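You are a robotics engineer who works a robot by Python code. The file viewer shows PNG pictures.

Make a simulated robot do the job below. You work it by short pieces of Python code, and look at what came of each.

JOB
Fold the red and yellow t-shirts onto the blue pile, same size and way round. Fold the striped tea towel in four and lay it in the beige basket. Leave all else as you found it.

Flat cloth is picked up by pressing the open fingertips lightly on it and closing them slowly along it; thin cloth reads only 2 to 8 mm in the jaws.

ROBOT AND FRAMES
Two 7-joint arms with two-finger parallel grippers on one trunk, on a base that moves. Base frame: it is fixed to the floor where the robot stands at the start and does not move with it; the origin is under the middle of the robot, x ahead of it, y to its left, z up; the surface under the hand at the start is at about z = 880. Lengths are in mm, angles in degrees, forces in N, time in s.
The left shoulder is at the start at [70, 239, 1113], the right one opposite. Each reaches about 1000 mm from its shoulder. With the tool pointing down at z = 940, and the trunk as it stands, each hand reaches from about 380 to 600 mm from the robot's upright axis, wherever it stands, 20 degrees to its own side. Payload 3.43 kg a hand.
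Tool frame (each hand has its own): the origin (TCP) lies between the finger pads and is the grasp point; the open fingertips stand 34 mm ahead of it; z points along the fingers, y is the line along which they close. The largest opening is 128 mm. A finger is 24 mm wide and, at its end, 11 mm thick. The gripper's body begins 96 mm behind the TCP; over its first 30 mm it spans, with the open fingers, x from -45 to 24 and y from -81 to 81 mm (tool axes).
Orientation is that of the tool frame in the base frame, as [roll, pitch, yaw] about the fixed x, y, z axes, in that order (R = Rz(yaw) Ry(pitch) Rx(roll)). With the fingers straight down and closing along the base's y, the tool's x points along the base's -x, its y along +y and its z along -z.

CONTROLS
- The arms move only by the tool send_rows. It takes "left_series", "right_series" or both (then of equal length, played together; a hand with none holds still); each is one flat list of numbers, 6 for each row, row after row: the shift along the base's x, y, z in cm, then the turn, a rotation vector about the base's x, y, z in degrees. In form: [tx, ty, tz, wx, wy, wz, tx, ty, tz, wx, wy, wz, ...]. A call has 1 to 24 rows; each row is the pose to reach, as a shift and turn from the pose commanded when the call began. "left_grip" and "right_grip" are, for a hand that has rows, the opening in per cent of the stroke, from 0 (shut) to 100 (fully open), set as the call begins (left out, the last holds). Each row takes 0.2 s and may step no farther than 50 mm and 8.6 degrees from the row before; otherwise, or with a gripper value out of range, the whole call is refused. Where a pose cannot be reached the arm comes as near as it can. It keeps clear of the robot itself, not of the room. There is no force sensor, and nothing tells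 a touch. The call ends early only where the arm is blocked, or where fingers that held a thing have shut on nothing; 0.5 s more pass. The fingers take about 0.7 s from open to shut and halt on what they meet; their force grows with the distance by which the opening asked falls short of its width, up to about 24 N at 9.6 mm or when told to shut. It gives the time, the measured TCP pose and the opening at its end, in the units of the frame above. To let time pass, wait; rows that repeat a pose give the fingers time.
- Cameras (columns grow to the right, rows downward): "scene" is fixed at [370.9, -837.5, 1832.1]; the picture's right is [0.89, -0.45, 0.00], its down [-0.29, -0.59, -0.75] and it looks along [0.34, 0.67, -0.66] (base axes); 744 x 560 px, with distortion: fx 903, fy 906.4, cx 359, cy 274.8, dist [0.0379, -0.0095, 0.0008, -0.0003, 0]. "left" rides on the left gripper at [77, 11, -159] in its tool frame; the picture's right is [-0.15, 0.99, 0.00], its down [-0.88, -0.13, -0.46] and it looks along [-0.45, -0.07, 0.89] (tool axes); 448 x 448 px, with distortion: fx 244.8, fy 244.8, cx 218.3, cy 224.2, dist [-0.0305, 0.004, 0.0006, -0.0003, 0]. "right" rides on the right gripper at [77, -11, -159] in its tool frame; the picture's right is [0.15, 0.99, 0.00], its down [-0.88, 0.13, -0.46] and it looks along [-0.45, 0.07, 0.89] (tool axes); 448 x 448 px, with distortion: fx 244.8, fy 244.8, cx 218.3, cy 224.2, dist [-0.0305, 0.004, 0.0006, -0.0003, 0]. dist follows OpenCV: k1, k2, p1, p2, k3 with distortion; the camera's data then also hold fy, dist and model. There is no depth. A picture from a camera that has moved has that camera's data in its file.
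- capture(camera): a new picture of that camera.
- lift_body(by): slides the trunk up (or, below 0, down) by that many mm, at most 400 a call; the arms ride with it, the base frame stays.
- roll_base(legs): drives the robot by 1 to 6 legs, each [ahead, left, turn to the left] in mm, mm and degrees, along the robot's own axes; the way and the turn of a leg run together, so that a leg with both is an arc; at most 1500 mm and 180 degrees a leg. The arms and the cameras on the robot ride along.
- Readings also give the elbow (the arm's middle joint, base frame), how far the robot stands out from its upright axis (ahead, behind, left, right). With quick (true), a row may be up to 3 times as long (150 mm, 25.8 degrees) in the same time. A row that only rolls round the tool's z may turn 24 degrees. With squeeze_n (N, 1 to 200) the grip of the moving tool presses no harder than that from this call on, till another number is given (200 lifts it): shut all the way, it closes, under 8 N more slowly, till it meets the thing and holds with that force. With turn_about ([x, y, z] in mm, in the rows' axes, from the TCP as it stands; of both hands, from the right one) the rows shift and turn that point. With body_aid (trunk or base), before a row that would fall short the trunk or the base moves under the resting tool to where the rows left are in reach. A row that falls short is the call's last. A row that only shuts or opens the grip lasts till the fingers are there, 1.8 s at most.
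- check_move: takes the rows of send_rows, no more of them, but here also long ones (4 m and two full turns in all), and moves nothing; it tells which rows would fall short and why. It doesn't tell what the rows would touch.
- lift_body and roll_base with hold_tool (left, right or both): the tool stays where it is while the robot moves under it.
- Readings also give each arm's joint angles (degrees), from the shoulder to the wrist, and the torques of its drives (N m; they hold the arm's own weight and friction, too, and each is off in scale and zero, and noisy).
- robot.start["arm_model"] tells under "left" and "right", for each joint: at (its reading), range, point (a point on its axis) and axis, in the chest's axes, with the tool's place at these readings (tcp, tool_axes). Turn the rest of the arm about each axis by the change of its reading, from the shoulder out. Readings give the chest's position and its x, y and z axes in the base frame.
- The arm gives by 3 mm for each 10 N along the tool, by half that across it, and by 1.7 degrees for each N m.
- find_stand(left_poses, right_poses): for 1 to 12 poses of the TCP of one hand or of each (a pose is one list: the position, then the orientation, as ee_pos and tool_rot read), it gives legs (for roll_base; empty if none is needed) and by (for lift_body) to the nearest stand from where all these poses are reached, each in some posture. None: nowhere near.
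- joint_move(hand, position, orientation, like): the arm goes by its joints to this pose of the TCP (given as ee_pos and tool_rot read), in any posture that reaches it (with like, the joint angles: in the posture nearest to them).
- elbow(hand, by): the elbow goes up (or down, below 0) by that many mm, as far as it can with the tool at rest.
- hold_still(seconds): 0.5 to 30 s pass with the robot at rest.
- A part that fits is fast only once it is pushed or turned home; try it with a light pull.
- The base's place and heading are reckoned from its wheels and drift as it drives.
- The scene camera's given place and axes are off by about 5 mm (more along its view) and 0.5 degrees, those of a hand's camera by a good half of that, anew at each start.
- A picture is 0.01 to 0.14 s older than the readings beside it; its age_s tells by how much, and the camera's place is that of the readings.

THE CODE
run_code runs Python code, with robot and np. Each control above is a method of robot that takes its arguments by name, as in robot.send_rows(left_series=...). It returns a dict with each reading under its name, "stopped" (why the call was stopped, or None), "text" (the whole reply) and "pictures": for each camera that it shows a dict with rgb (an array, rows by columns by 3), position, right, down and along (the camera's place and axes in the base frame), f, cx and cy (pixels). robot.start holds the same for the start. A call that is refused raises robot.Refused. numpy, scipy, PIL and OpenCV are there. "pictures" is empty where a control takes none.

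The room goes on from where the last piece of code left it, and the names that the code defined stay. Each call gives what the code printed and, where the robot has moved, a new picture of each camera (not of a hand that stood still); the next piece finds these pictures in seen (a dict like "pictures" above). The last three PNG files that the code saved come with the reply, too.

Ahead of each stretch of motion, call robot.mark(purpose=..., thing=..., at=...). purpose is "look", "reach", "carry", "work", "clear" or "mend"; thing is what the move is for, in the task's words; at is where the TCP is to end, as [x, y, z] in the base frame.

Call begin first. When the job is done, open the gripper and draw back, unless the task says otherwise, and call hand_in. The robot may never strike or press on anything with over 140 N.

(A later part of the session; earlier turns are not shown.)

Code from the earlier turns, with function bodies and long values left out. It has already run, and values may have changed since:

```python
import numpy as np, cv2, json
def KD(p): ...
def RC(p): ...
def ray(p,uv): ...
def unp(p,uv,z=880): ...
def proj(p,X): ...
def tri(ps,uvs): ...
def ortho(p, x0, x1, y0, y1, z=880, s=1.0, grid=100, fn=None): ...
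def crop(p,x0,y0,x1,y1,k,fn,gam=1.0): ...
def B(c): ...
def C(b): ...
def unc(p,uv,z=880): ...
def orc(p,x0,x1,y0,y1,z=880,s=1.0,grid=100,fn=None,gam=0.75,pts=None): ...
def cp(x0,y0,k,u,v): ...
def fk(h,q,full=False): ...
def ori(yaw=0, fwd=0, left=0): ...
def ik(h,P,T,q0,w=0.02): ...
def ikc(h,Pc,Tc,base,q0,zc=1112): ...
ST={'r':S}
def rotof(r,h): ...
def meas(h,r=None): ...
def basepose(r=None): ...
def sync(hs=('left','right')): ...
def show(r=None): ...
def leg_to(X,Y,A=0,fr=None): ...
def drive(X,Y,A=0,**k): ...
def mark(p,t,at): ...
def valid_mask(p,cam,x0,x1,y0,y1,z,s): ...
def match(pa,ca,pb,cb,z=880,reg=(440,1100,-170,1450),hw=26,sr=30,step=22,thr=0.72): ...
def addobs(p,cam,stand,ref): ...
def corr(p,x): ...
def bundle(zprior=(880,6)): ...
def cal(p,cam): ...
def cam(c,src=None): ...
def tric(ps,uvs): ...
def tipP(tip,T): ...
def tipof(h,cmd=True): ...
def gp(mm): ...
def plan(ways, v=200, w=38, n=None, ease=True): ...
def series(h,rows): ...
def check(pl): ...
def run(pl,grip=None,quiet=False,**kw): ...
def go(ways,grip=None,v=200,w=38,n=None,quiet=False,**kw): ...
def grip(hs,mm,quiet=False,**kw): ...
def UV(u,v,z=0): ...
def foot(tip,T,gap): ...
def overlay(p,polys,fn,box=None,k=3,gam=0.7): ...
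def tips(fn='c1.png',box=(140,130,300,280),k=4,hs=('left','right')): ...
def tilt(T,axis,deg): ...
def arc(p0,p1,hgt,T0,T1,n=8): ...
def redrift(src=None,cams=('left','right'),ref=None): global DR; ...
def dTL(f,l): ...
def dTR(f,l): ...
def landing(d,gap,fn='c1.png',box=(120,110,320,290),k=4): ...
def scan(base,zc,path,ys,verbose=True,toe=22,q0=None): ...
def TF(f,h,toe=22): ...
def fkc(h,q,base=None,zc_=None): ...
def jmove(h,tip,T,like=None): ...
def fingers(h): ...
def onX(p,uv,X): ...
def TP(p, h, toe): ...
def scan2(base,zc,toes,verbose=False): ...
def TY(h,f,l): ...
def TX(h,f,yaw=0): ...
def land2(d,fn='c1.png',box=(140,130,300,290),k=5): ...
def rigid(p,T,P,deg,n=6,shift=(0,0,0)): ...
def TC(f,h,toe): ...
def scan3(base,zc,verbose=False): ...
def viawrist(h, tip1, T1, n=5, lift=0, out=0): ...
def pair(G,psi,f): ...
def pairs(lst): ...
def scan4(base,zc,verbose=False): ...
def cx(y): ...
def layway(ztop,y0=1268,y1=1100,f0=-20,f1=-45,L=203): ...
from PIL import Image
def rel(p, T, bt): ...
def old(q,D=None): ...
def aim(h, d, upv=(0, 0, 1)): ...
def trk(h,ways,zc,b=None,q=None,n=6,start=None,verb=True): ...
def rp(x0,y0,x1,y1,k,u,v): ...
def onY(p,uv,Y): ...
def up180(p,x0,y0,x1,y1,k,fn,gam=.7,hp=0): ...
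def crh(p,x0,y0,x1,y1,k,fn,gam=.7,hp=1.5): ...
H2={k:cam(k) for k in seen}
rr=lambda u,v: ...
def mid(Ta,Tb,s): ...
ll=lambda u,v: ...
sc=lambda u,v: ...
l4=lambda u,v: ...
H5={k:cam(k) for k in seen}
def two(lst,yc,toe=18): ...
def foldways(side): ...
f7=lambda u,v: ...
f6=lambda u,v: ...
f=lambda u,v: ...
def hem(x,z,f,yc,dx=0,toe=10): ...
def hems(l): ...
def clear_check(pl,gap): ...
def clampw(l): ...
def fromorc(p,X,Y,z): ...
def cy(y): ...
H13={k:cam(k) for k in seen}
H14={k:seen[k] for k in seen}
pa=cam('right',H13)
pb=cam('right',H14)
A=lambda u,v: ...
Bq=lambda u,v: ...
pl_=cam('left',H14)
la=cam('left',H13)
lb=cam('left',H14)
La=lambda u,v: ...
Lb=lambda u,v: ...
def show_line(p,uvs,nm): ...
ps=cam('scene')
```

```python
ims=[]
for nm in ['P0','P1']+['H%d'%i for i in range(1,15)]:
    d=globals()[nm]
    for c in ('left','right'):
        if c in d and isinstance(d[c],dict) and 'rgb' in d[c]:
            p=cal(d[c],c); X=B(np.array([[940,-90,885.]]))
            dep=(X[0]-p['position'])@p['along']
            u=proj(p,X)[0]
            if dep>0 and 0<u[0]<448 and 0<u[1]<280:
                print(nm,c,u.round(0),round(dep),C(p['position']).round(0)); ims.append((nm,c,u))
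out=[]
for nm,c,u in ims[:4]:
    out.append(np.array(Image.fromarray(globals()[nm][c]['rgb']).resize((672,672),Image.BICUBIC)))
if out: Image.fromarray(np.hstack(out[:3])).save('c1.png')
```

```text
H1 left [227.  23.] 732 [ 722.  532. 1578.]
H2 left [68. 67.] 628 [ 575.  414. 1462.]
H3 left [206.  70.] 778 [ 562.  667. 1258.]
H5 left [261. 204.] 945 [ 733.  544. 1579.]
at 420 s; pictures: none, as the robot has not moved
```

```python
print(len(ims),len(out))
a=np.hstack([globals()[nm][c]['rgb'] for nm,c,u in ims[:4]])
Image.fromarray(a).save('c2.png')
orc(cal(H2['left'],'left'),780,1320,-250,260,z=885,s=1.6,grid=50,fn='c3.png')
```

```text
4 4
at 420 s; pictures: c2.png, c3.png
```

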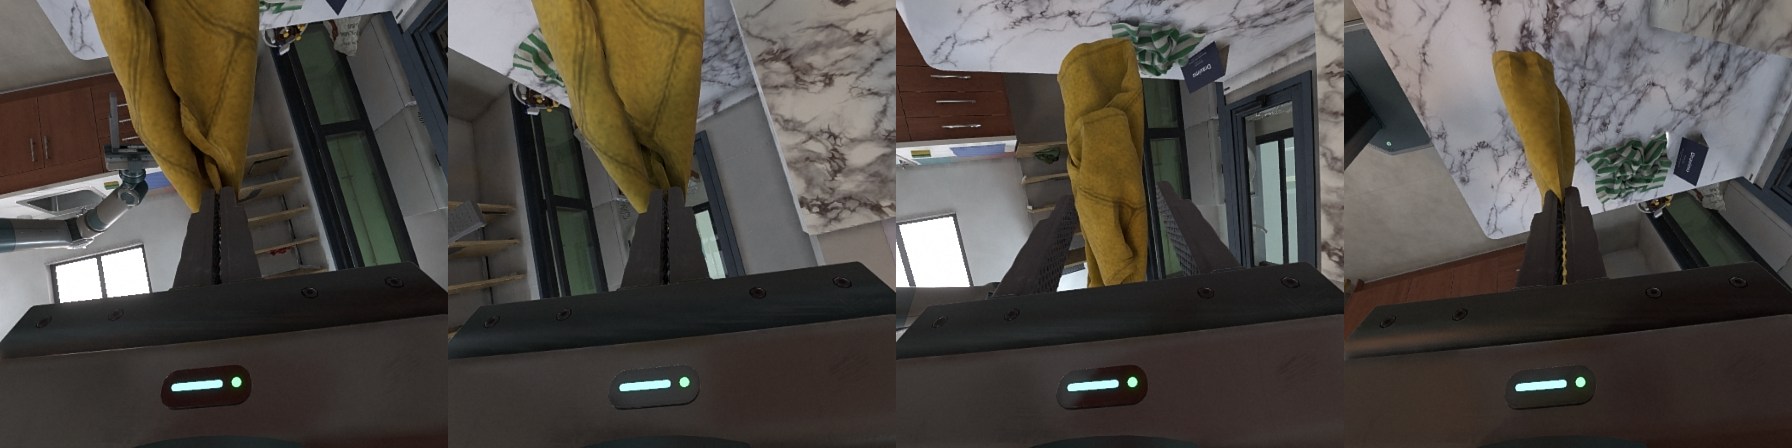

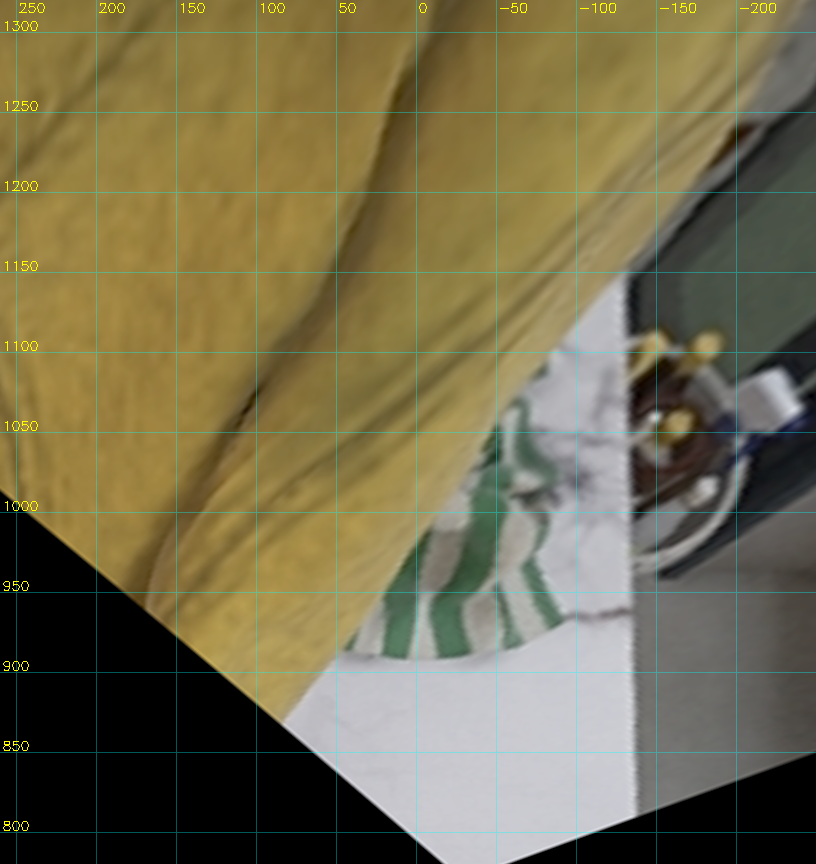

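```python
orc(cal(H5['left'],'left'),780,1380,-250,260,z=885,s=1.6,grid=50,fn='c3.png')
```

```text
at 420 s; pictures: c3.png
```

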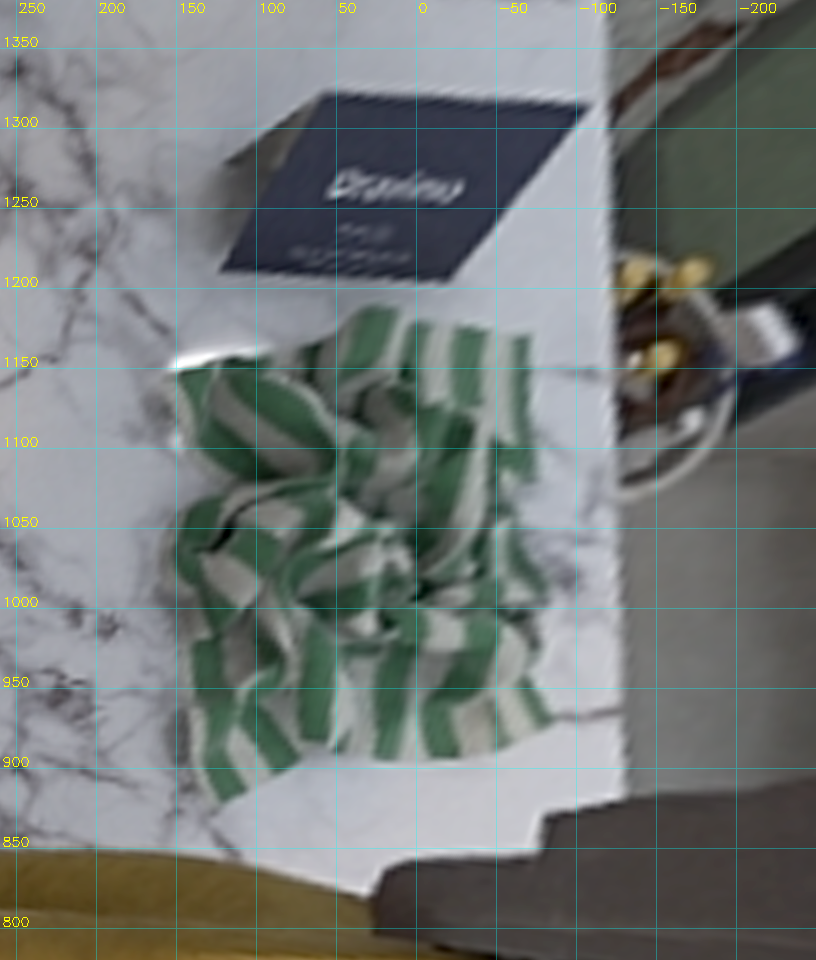

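```python
bt=(150,180,0)
TA=tilt(ori(-90+25),[-np.sin(np.radians(25)),np.cos(np.radians(25)),0],-5)
TB=tilt(ori(90+25),[-np.sin(np.radians(25)),np.cos(np.radians(25)),0],-5)
rdy={'left':(np.array([875,128,1010.]),tilt(TA,[0,1,0],-6)),'right':(np.array([915,-90,1010.]),tilt(TB,[0,1,0],-6))}
ways={h:viawrist(h,*rel(*rdy[h],bt),n=6,lift=10,out=-20) for h in rdy}
Q={}
for h in ways:
    q,w_=trk(h,ways[h],1249); print('worst',w_); 
    pin={'left':(np.array([905,128,882.]),TA),'right':(np.array([950,-80,882.]),TB)}[h]
    sg=1 if h=='left' else -1
    path=[pin,(np.array([850,190+sg*150-80,1050.]),TF(20,h,8)),(np.array([850,190+sg*190,1300.]),TF(50,h,10)),(np.array([850,190+sg*190,1520.]),TF(72,h,10)),
          (np.array([700,190+sg*190,1340.]),TF(60,h,10)),(np.array([560,190+sg*190,1190.]),TF(20,h,10)),(np.array([700,190+sg*190,1080.]),TF(-10,h,10)),(np.array([820,190+sg*190,900.]),TF(-28,h,10))]
    q,w_=trk(h,path,1249,b=np.array(bt,float),q=q,start=rdy[h]); print('worst',w_)
pl=plan(ways,v=220,w=40); print(len(pl['left']),check(pl)['text'][:300])
```

```text
left [ 927. 1052. 1042.] [  95.   -7. -102.   51.   65. -102. -112.] 0.0 0.0 elbow [ 624. 1151. 1278.]
left [ 884. 1046. 1033.] [  93.   -4.  -96.   58.   69. -107.  -88.] 0.0 0.0 elbow [ 628. 1176. 1273.]
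left [ 854. 1028. 1023.] [  91.   -1.  -90.   62.   72. -109.  -64.] 0.0 0.0 elbow [ 630. 1194. 1260.]
left [ 841. 1004. 1014.] [  89.    0.  -85.   65.   73. -107.  -42.] 0.0 0.0 elbow [ 631. 1206. 1245.]
left [ 845.  976. 1009.] [  87.    1.  -80.   66.   72. -103.  -22.] 0.0 0.0 elbow [ 631. 1213. 1231.]
left [ 864.  951. 1010.] [ 85.   2. -76.  67.  69. -98.  -3.] 0.0 0.0 elbow [ 630. 1217. 1218.]
worst 0.0015110791263855824
left [905. 128. 882.] [ 77.  -6. -79.  44.  68. -88. -17.] 0.0 0.0 elbow [ 635.  347. 1164.]
left [ 850.  260. 1050.] [ 83.  27. -72.  98.  71. -90. -24.] 0.0 0.0 elbow [ 614.  590. 1214.]
left [ 850.  380. 1300.] [ 97.  45. -61. 114.  66. -89. -30.] 0.0 0.0 elbow [ 542.  701. 1303.]
left [ 850.  380. 1520.] [110.  41. -57. 106.  59. -87. -37.] 0.0 0.0 elbow [ 536.  679. 1385.]
left [ 700.  380. 1340.] [104.  51. -55. 140.  71. -98. -12.] 0.0 0.0 elbow [ 498.  736. 1339.]
left [ 560.  380. 1190.] [  89.   45.  -42.  141.  108. -112.    5.] 9.9 1.4 elbow [ 539.  709. 1269.]
left [ 700.  380. 1080.] [  78.   39.  -57.  103.  101. -112.  -23.] 0.0 0.0 elbow [ 565.  671. 1194.]
left [820. 380. 900.] [  74.   19.  -69.   45.   89. -111.  -61.] 0.0 0.0 elbow [ 623.  530. 1146.]
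worst 16.961783362531875
right [ 827. 1019. 1043.] [ 102.   31. -110.  107.   68.  -34.   80.] 0.0 0.0 elbow [ 597.  559. 1320.]
right [ 814.  982. 1034.] [ 105.   34. -112.  105.   91.  -36.   39.] 0.0 0.0 elbow [ 586.  545. 1336.]
right [ 813.  931. 1023.] [ 104.   36. -110.  100.  102.  -47.    5.] 0.0 0.0 elbow [ 579.  530. 1329.]
right [ 829.  869. 1013.] [ 104.   37. -110.   94.  105.  -57.  -23.] 0.0 0.0 elbow [ 576.  524. 1327.]
right [ 862.  802. 1008.] [ 104.   36. -111.   86.  104.  -66.  -50.] 0.0 0.0 elbow [ 577.  527. 1328.]
right [ 911.  735. 1010.] [ 104.   35. -112.   76.  100.  -70.  -76.] 0.0 0.0 elbow [ 584.  538. 1328.]
worst 0.0037999481300081883
right [950. -80. 882.] [  90.   24. -111.   53.  103.  -68.  -88.] 0.0 0.0 elbow [ 624. -206. 1240.]
right [ 850.  -40. 1050.] [ 110.   43. -112.  101.   90.  -62.  -33.] 0.0 0.0 elbow [ 538. -329. 1353.]
right [ 850.    0. 1300.] [ 127.   45. -104.  114.   76.  -64.  -19.] 0.0 0.0 elbow [ 482. -341. 1440.]
right [ 850.    0. 1520.] [138.  44. -98. 106.  70. -64. -24.] 0.0 0.0 elbow [ 445. -330. 1496.]
right [ 700.    0. 1340.] [139.  53. -99. 140.  72. -74.  -1.] 0.0 0.0 elbow [ 411. -380. 1462.]
right [ 560.    0. 1190.] [117.  52. -78. 141. 108. -88.   0.] 9.9 1.4 elbow [ 472. -379. 1388.]
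right [ 700.    0. 1080.] [ 99.  42. -88. 103. 112. -92. -27.] 0.0 0.0 elbow [ 555. -323. 1303.]
right [820.   0. 900.] [  82.   19.  -94.   45.  111. -101.  -61.] 0.0 0.0 elbow [ 633. -164. 1193.]
worst 16.97752110554651
every row is in reach
17 every row is in reach
at 420 s; pictures: scene
```

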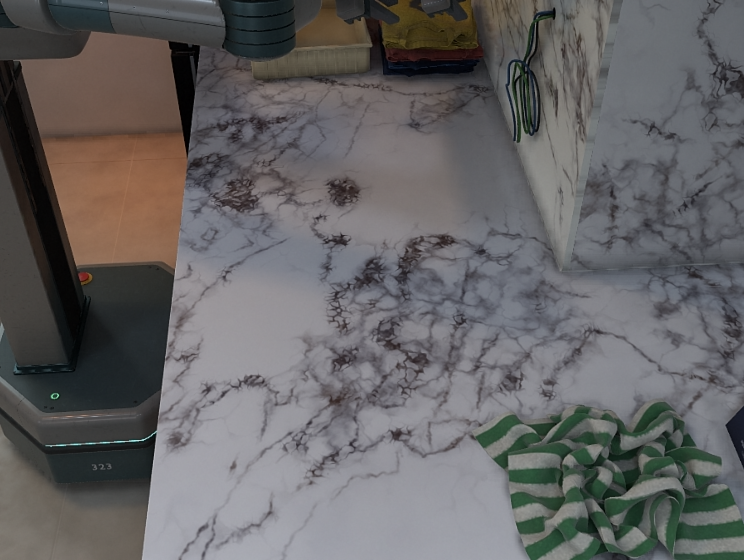

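```python
off={'left':np.array([22,10,15.]),'right':np.array([-12,-28,15.])}
ways2={h:[(p+off[h]*np.sin(np.pi*min(1,(i+1.5)/6.5)) if i<5 else p,T) for i,(p,T) in enumerate(ways[h])] for h in ways}
for i in range(6):
    (pl_,Tl),(pr_,Tr)=ways2['left'][i],ways2['right'][i]
    print([round(np.linalg.norm((pl_-d*Tl[:,2])-(pr_-d*Tr[:,2]))) for d in (0,130,270)],pl_.round(),pr_.round())
pl=plan(ways2,v=220,w=40); t=check(pl)['text']; print(len(pl['left']))
if 'every row' in t:
    mark('reach','striped tea towel',[905,128,882])
    r=run(pl,grip=40)
    if not r['stopped']: r=drive(*bt)
```

```text
[135, 149, 163] [ 941. 1059. 1052.] [ 819. 1001. 1053.]
[142, 152, 164] [ 904. 1055. 1047.] [ 803.  956. 1048.]
[154, 162, 171] [ 876. 1038. 1037.] [ 802.  903. 1038.]
[170, 175, 181] [ 859. 1012. 1026.] [ 819.  846. 1026.]
[192, 194, 197] [ 856.  981. 1016.] [ 856.  789. 1015.]
[222, 222, 222] [ 864.  951. 1010.] [ 911.  735. 1010.]
every row is in reach
17
t 423.9 stopped None base [138.2 981.8   1.7] chest z 1250.0
  left [ 857.   950.4 1043. ] zdir [ 0.18  0.05 -0.98] ydir [0.87 0.45 0.18] gap 39.5 q [89, 4, -84, 70, 76, -93, 1] err [-1.2  0.5 -0.4]
  right [ 904.4  733.8 1042.6] zdir [ 0.18  0.05 -0.98] ydir [-0.88 -0.45 -0.18] gap 39.6 q [105, 35, -113, 78, 100, -69, -75] err [-0.3  0.6 -0.8]
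t 428.5 stopped None base [151.6 185.2   0.7] chest z 1250.1
  left [ 869.4  140.3 1043.4] zdir [ 0.18  0.04 -0.98] ydir [0.88 0.43 0.18] gap 39.5 q [89, 3, -84, 69, 76, -93, 0] err [0. 0. 0.]
  right [ 911.9  -77.  1043.4] zdir [ 0.18  0.04 -0.98] ydir [-0.88 -0.43 -0.18] gap 39.6 q [105, 35, -113, 78, 100, -70, -75] err [0. 0. 0.]
at 428 s; pictures: scene, right, left
```

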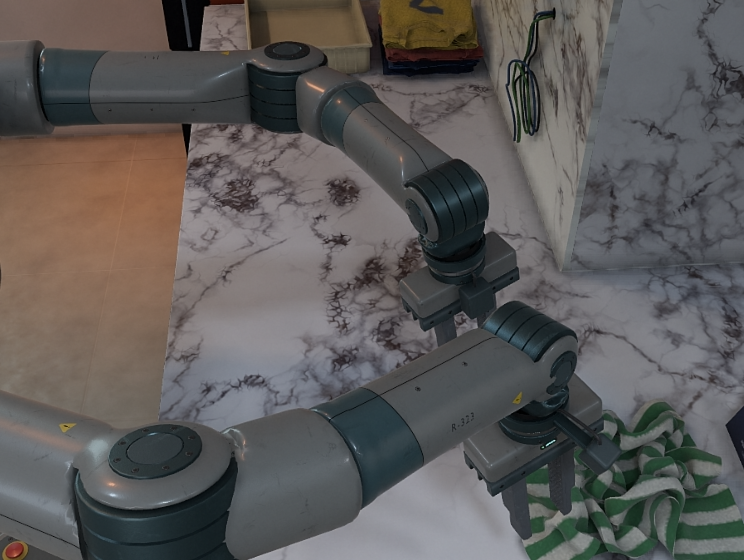

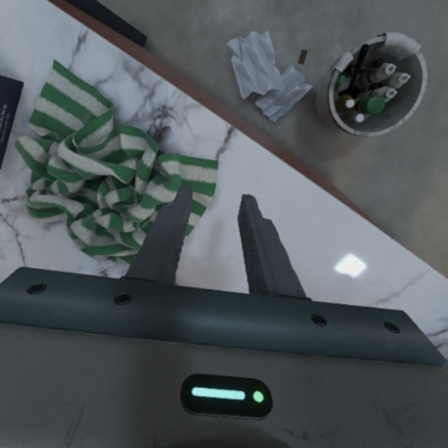

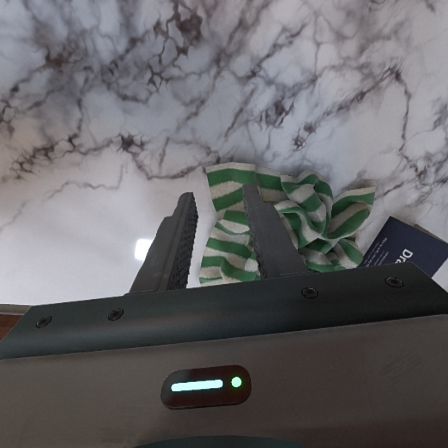

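```python
H15={k:seen[k] for k in seen}
redrift(ref=H14['scene'])
a=orc(cam('left'),840,1220,-140,220,z=883,s=2.2,grid=50); b=orc(cam('right'),840,1220,-140,220,z=883,s=2.2,grid=50)
Image.fromarray(np.hstack([a,b])).save('c1.png')
crh(cam('left'),180,145,300,245,8,'c2.png',hp=.6)
crh(cam('right'),130,125,250,235,8,'c3.png',hp=.6)
```

```text
n 113 extra drift [ 6.15 -6.08 -0.15] median [ 4.7 -6.4]
DR [  9.33 -29.5   -2.49]
at 428 s; pictures: c1.png, c2.png, c3.png
```

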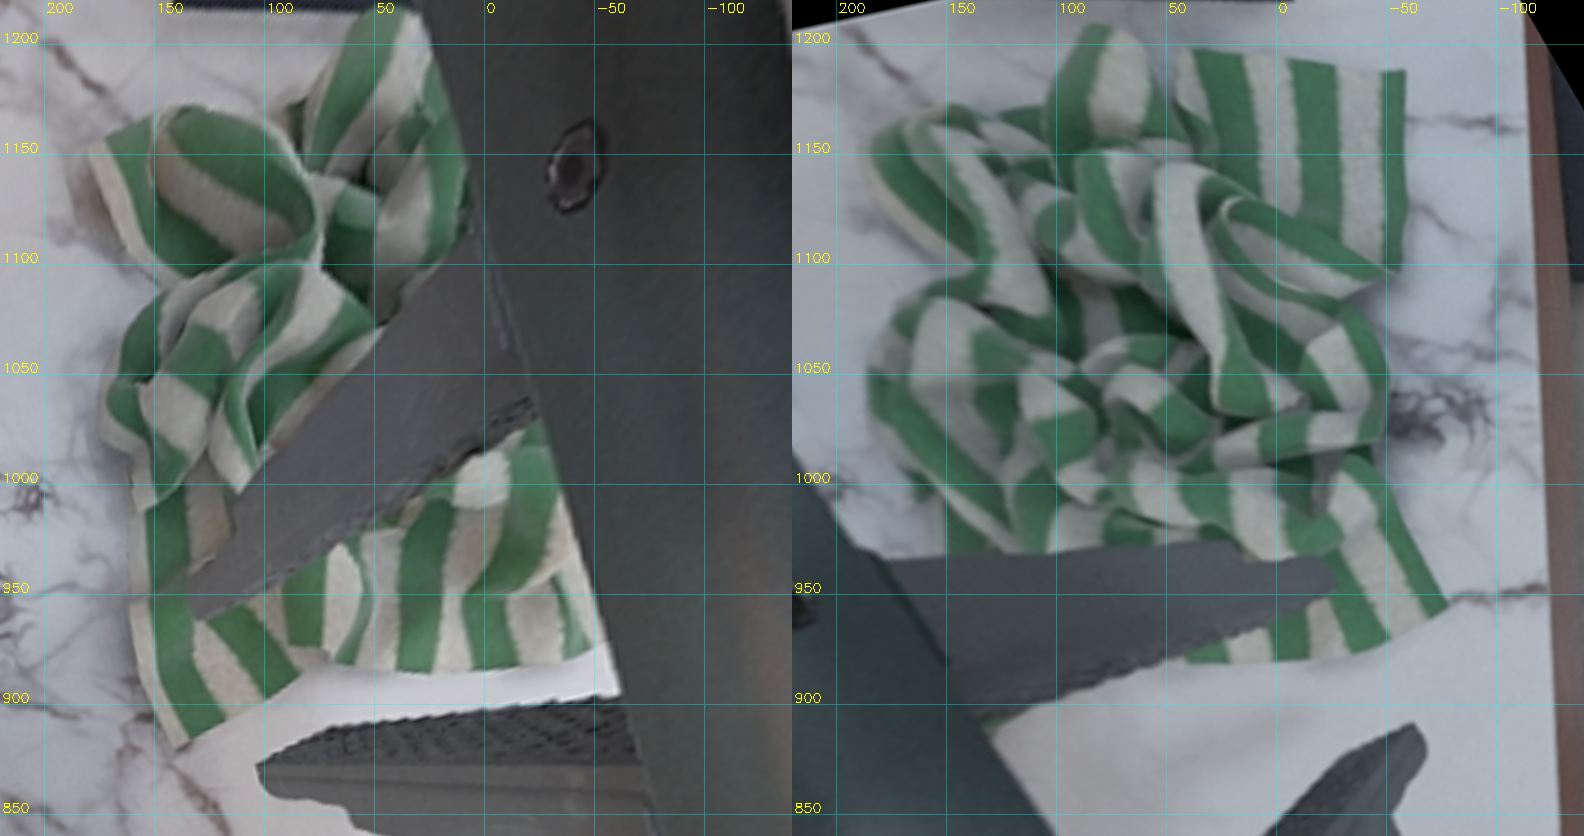

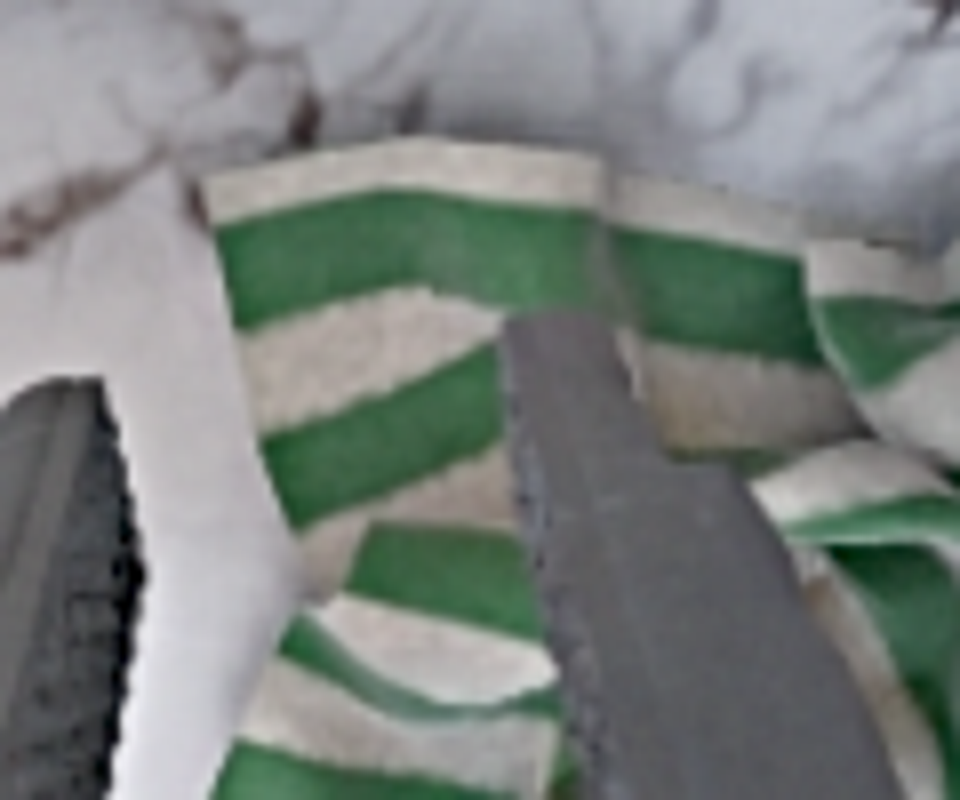

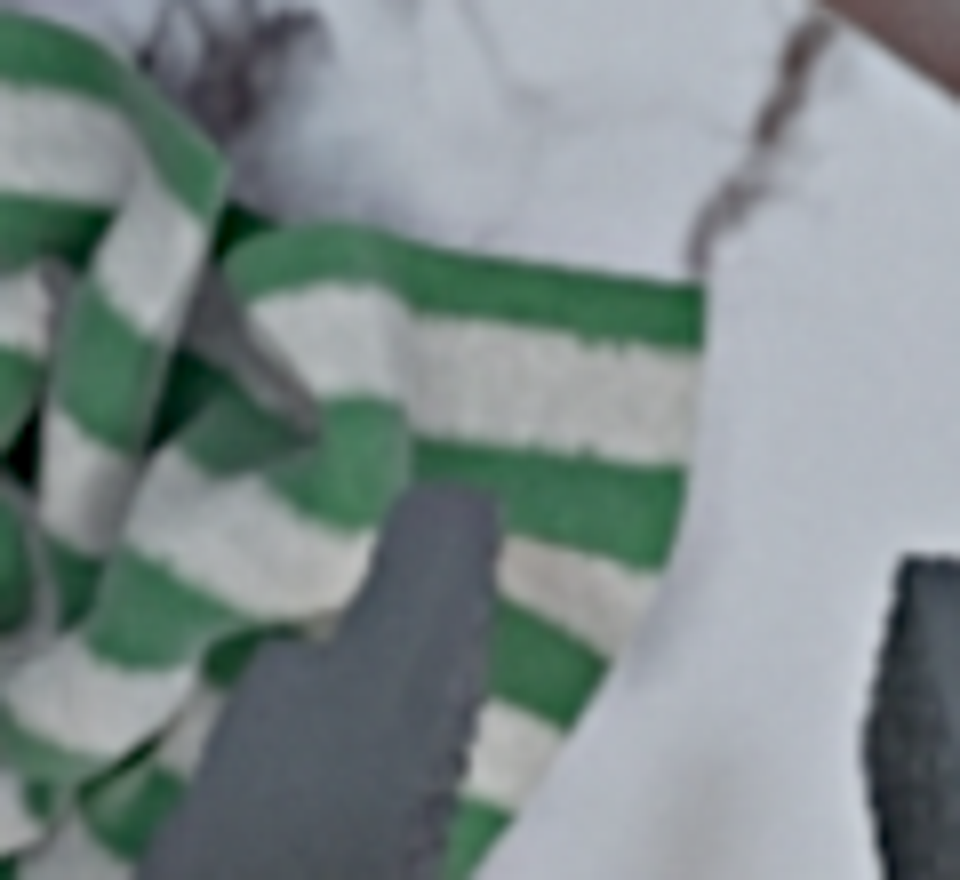

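```python
def TP(h,yaw,f):
    a=np.radians(yaw); return tilt(ori((-90 if h=='left' else 90)+yaw),[-np.sin(a),np.cos(a),0],-f)
pA=unc(cam('left'),cp(180,145,8,203,180),882); pB=unc(cam('right'),cp(130,125,8,707,287),882); print(pA,pB)
def cpin(c,yaw,sg,din=15,lat=14):
    a=np.radians(yaw); n=np.array([np.cos(a),np.sin(a),0]); t=np.array([-np.sin(a),np.cos(a),0])
    return np.r_[(np.ravel(c)+din*n-sg*lat*t)[:2],882.]
gA=cpin(pA,30,1); gB=cpin(pB,25,-1); TA=TP('left',30,4); TB=TP('right',25,5); print(gA,gB)
pl=plan({'left':[(gA+[-3,-1,26],TA)],'right':[(gB+[-3,-1,26],TB)]},v=130); print(check(pl)['text'][:200])
mark('reach','striped tea towel',gA)
r=run(pl,grip=36)
```

```text
[880.52009985 140.63455895 882.        ] [944.11335783 -78.49242494 882.        ]
[900.5104809  136.01020329 882.        ] [951.79131898 -59.464842   882.        ]
every row is in reach
every row is in reach
t 430.2 stopped None base [151.6 185.2   0.7] chest z 1250.2
  left [895.5 133.3 941.9] zdir [ 0.06  0.03 -1.  ] ydir [0.86 0.5  0.07] gap 35.5 q [82, -3, -84, 50, 76, -88, -8] err [ 0.1 -0.5 -0. ]
  right [945.6 -62.6 941.8] zdir [ 0.08  0.04 -1.  ] ydir [-0.9  -0.42 -0.09] gap 35.6 q [94, 26, -112, 59, 103, -69, -84] err [-0.5 -0.9 -0.1]
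at 430 s; pictures: scene, right, left
```

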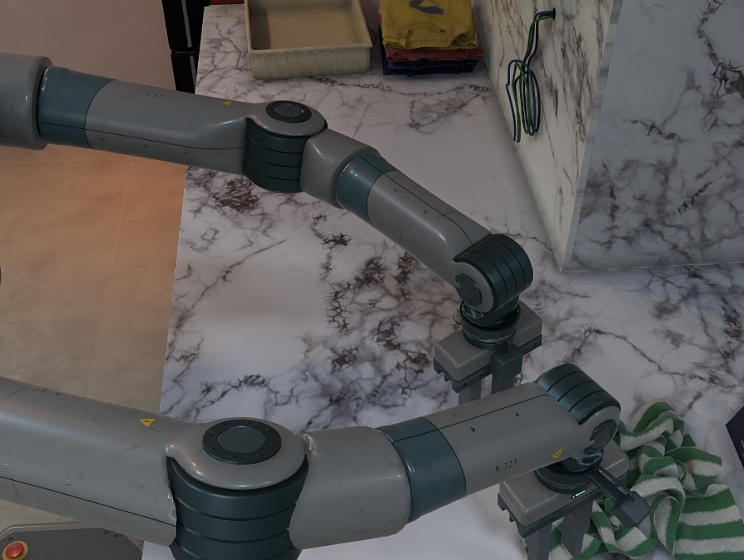

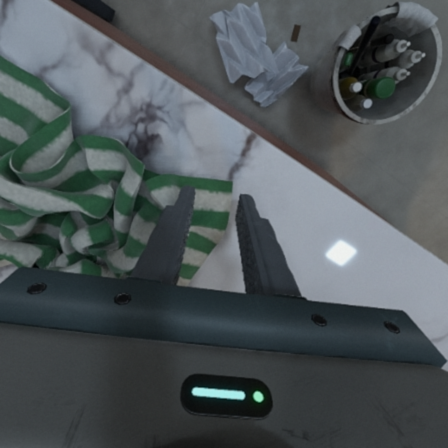

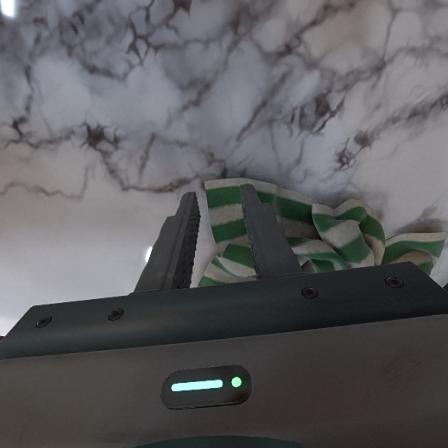

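```python
land2({'left':(gA,TA,36),'right':(gB,TB,36)},box=(140,130,300,290),k=5)
```

```text
at 430 s; pictures: c1.png
```

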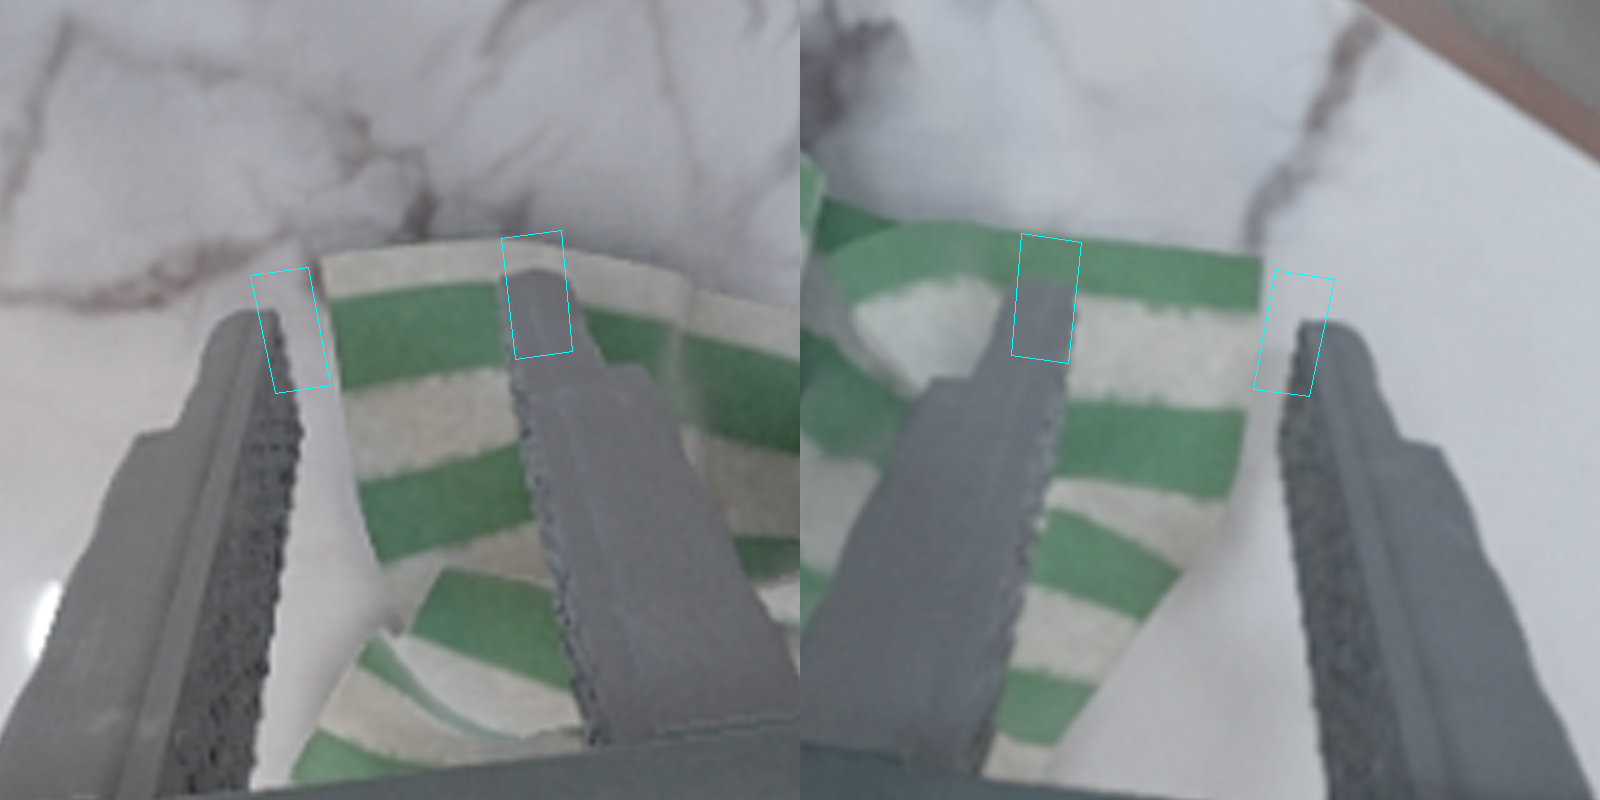

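```python
gA=gA+[0.5,-1.5,0]
r=go({'left':[(gA,TA)],'right':[(gB,TB)]},v=60,quiet=True)
r=grip(['left','right'],0,squeeze_n=16)
```

```text
t 436.4 stopped None base [151.6 185.2   0.7] chest z 1250.2
  left [898.8 132.1 915.7] zdir [ 0.06  0.04 -1.  ] ydir [0.86 0.5  0.08] gap 1.9 q [80, -4, -85, 47, 74, -86, -9] err [-0.2 -1.2 -0.2]
  right [948.9 -62.1 915.5] zdir [ 0.08  0.04 -1.  ] ydir [-0.9  -0.42 -0.09] gap 0.0 q [91, 25, -111, 57, 102, -68, -85] err [-0.2 -1.4 -0.4]
at 436 s; pictures: scene, right, left
```

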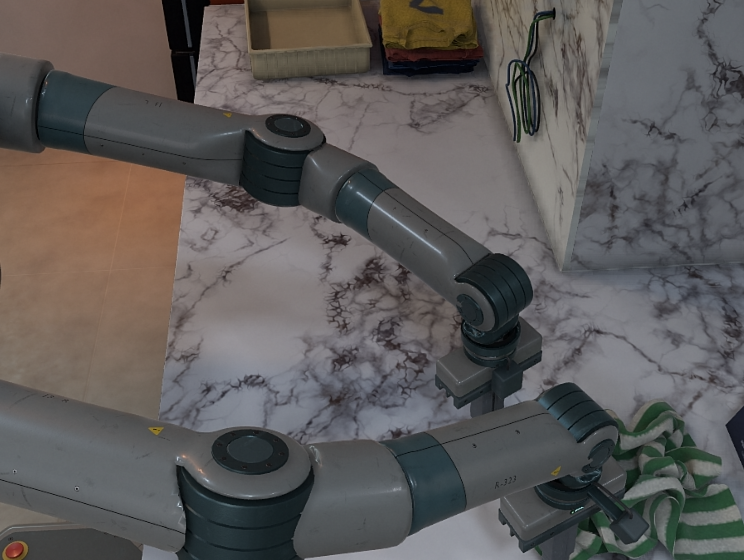

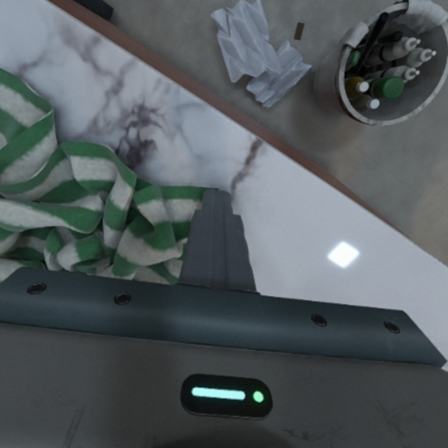

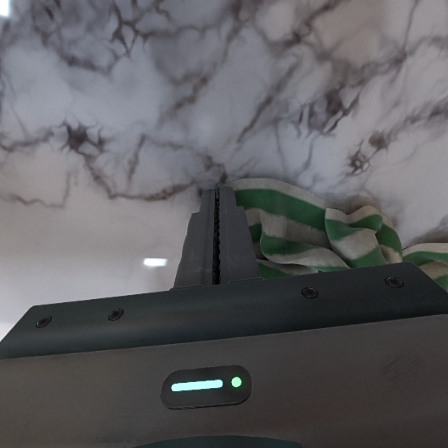

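```python
tips(box=(140,130,300,290),k=5)
```

```text
at 436 s; pictures: c1.png
```

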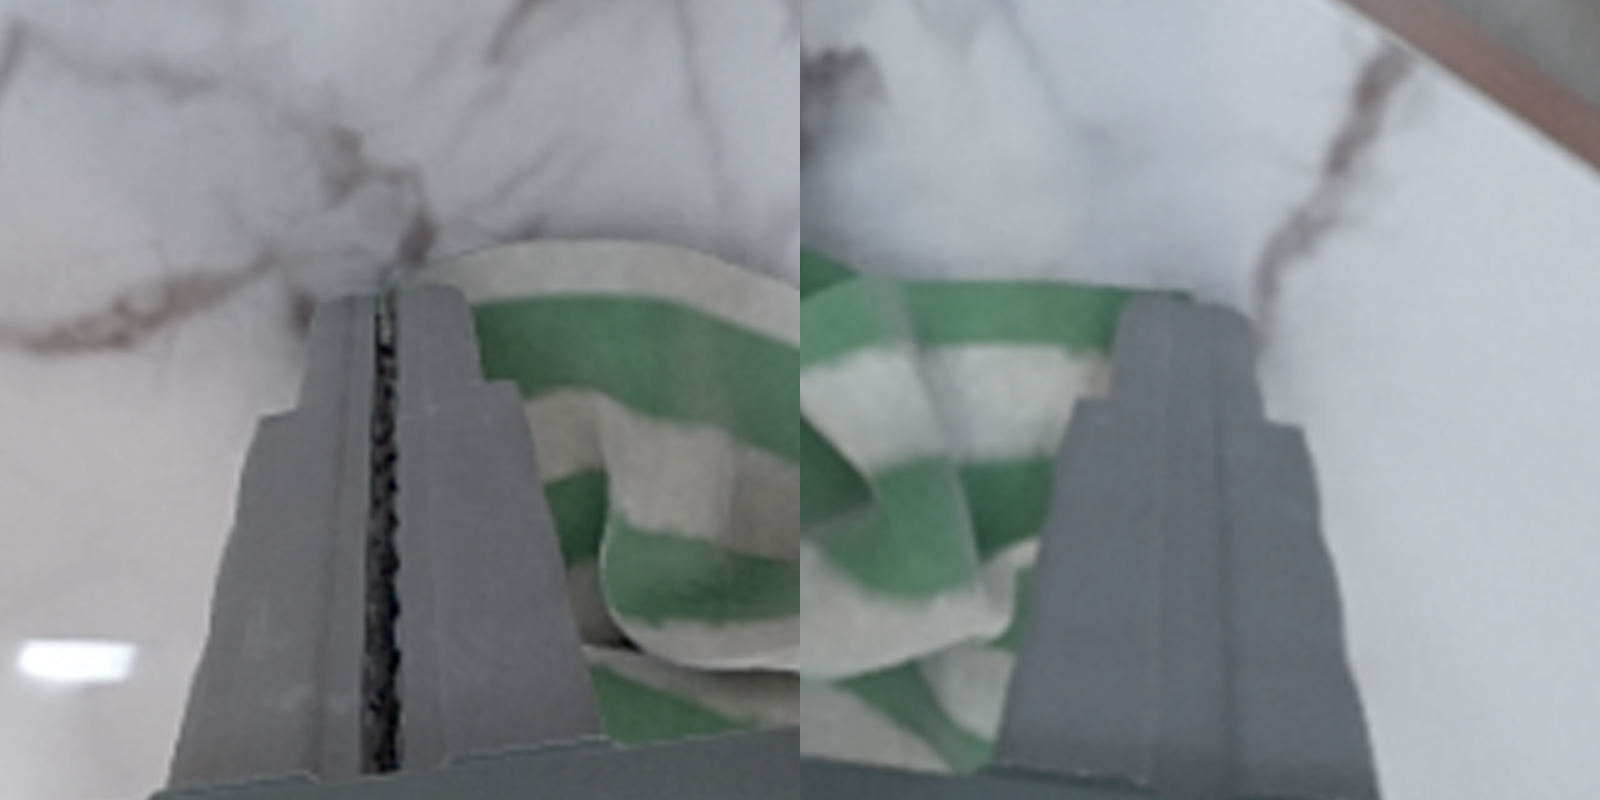

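```python
n_=np.array([np.cos(np.radians(25)),np.sin(np.radians(25)),0])
gB2=gB+15*n_+[0,0,-2.0]; TB2=TP('right',25,3)
mark('mend','striped tea towel',gB2)
r=go({'right':[(gB+[0,0,7],TB),(gB2+[0,0,9],TB2)]},grip=36,n=5,squeeze_n=16)
```

```text
t 437.8 stopped None base [151.6 185.2   0.7] chest z 1250.2
  left [898.9 132.2 915.7] zdir [ 0.06  0.04 -1.  ] ydir [0.86 0.5  0.07] gap 1.9 q [80, -4, -85, 47, 74, -86, -9] err [-0.1 -1.1 -0.2]
  right [964.  -54.9 922.4] zdir [ 0.04  0.02 -1.  ] ydir [-0.91 -0.42 -0.05] gap 36.0 q [90, 21, -110, 47, 104, -72, -89] err [ 0.3 -1.  -0.6]
at 438 s; pictures: scene, right
```

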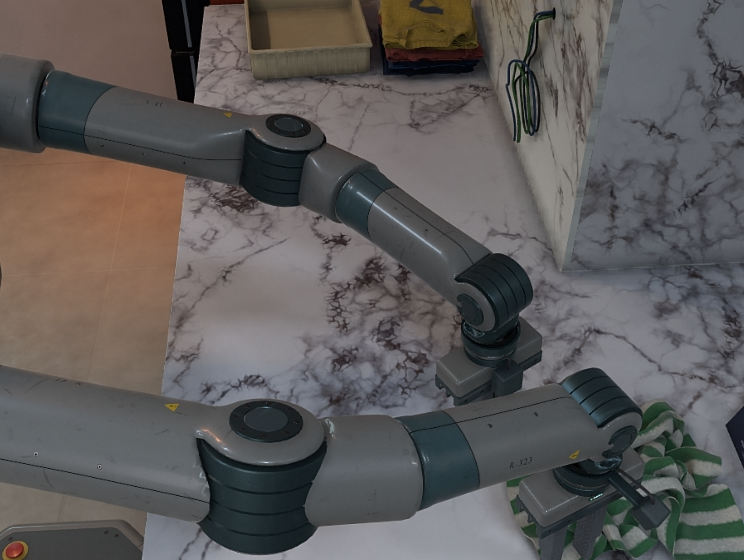

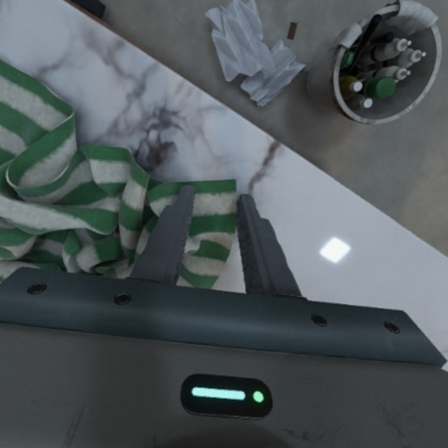

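```python
land2({'right':(gB2,TB2,36)},box=(140,130,300,290),k=5)
crh(cam('left'),195,170,245,230,16,'c2.png',hp=.5)
```

```text
at 438 s; pictures: c1.png, c2.png
```

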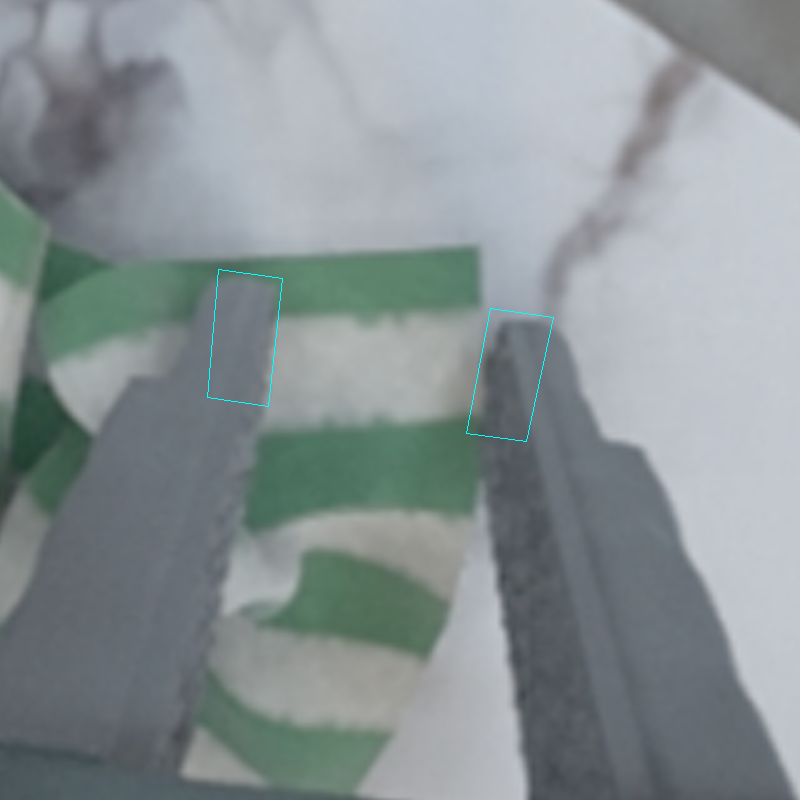

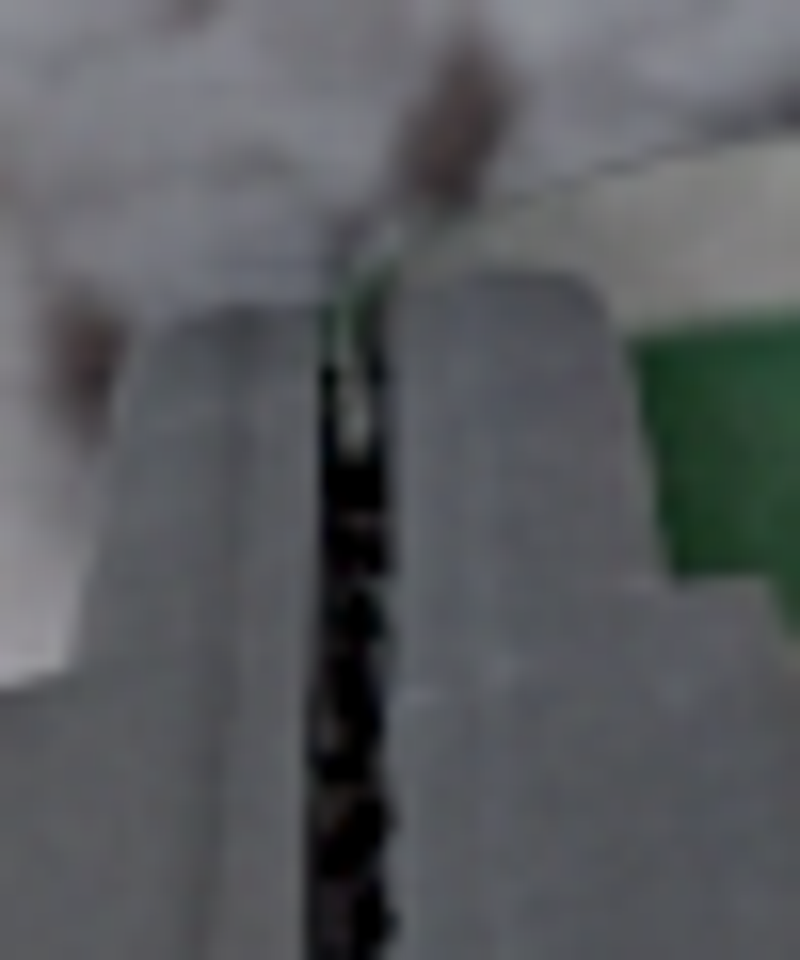

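```python
c=unc(cam('right'),cp(140,130,5,480,247),882); e=unc(cam('right'),cp(140,130,5,480,480),882); print(c,e,np.degrees(np.arctan2(-(e-c)[0],(e-c)[1])))
gB2=cpin(c,34,-1,din=15,lat=15); gB2[2]=880; TB2=TP('right',34,3); print(gB2)
r=go({'right':[(gB2+[0,0,5],TB2),(gB2,TB2)]},n=3,quiet=True)
r=grip(['right'],0,squeeze_n=16)
tips(box=(140,130,300,290),k=5,hs=('right',)) if False else None
```

```text
[962.37147223 -80.05465229 882.        ] [937.32873781 -44.62115162 882.        ] 35.25087561533215
[966.41914226 -59.23119515 880.        ]
t 444.0 stopped None base [151.6 185.2   0.7] chest z 1249.1
  left [899.1 132.4 915.9] zdir [ 0.06  0.04 -1.  ] ydir [0.86 0.5  0.08] gap 1.9 q [80, -4, -85, 46, 74, -86, -9] err [ 0.2 -0.9 -0. ]
  right [965.8 -60.9 915.2] zdir [ 0.04  0.03 -1.  ] ydir [-0.83 -0.56 -0.05] gap 0.0 q [90, 20, -111, 45, 105, -72, -101] err [ 0.8 -0.7  1.2]
at 444 s; pictures: scene, right
```

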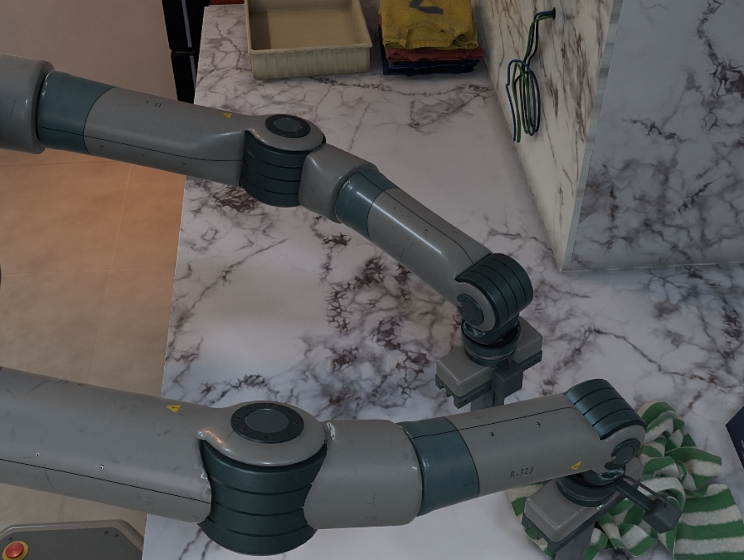

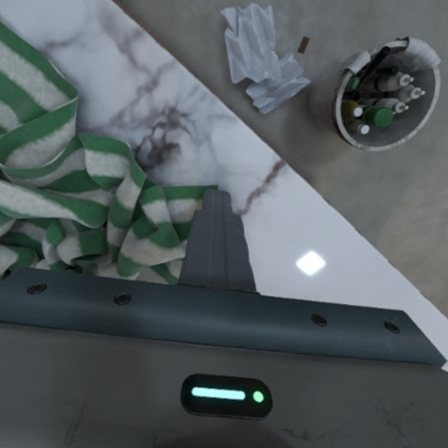

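```python
crh(cam('right'),130,140,270,290,7,'c2.png',hp=.5)
r=ST['r']; print(r['text'][:1500])
```

```text
time: 444.0
left_ee_pos: [884.0, -211.0, 915.9]
left_tool_rot: [175.6, -0.2, 98.2]
left_finger_gap: 1.9
left_joint angles: [79.9, -4.5, -84.9, 46.5, 74.1, -86.5, -9.4]
left_joint torques: [29.19, -1.14, 5.85, 2.25, -0.11, 0.24, 0.06]
left_elbow: [728.0, 99.0, 1178.0]
right_ee_pos: [874.1, -415.2, 915.2]
right_tool_rot: [-177.0, 0.2, -77.7]
right_finger_gap: 0.0
right_joint angles: [89.6, 20.3, -110.8, 45.3, 105.4, -71.9, -100.6]
right_joint torques: [31.56, 0.48, 6.08, 0.0, -0.15, -0.18, -0.2]
right_elbow: [529.0, -395.0, 1235.0]
right joints allow a turn about the tool's z of: [280.0, -70.0]
trunk travel left (down, up): [-731.0, 209.0]
robot x, y, heading: [209.5, 115.7, -21.1]
stands out: [880.0, 300.0, 300.0, 440.0]
chest position: [215.4, 111.2, 1249.1]
chest axes: [[0.9319, -0.3626, -0.0051], [0.3626, 0.9319, 0.001], [0.0044, -0.0028, 1.0]]
at 444 s; pictures: c2.png
```

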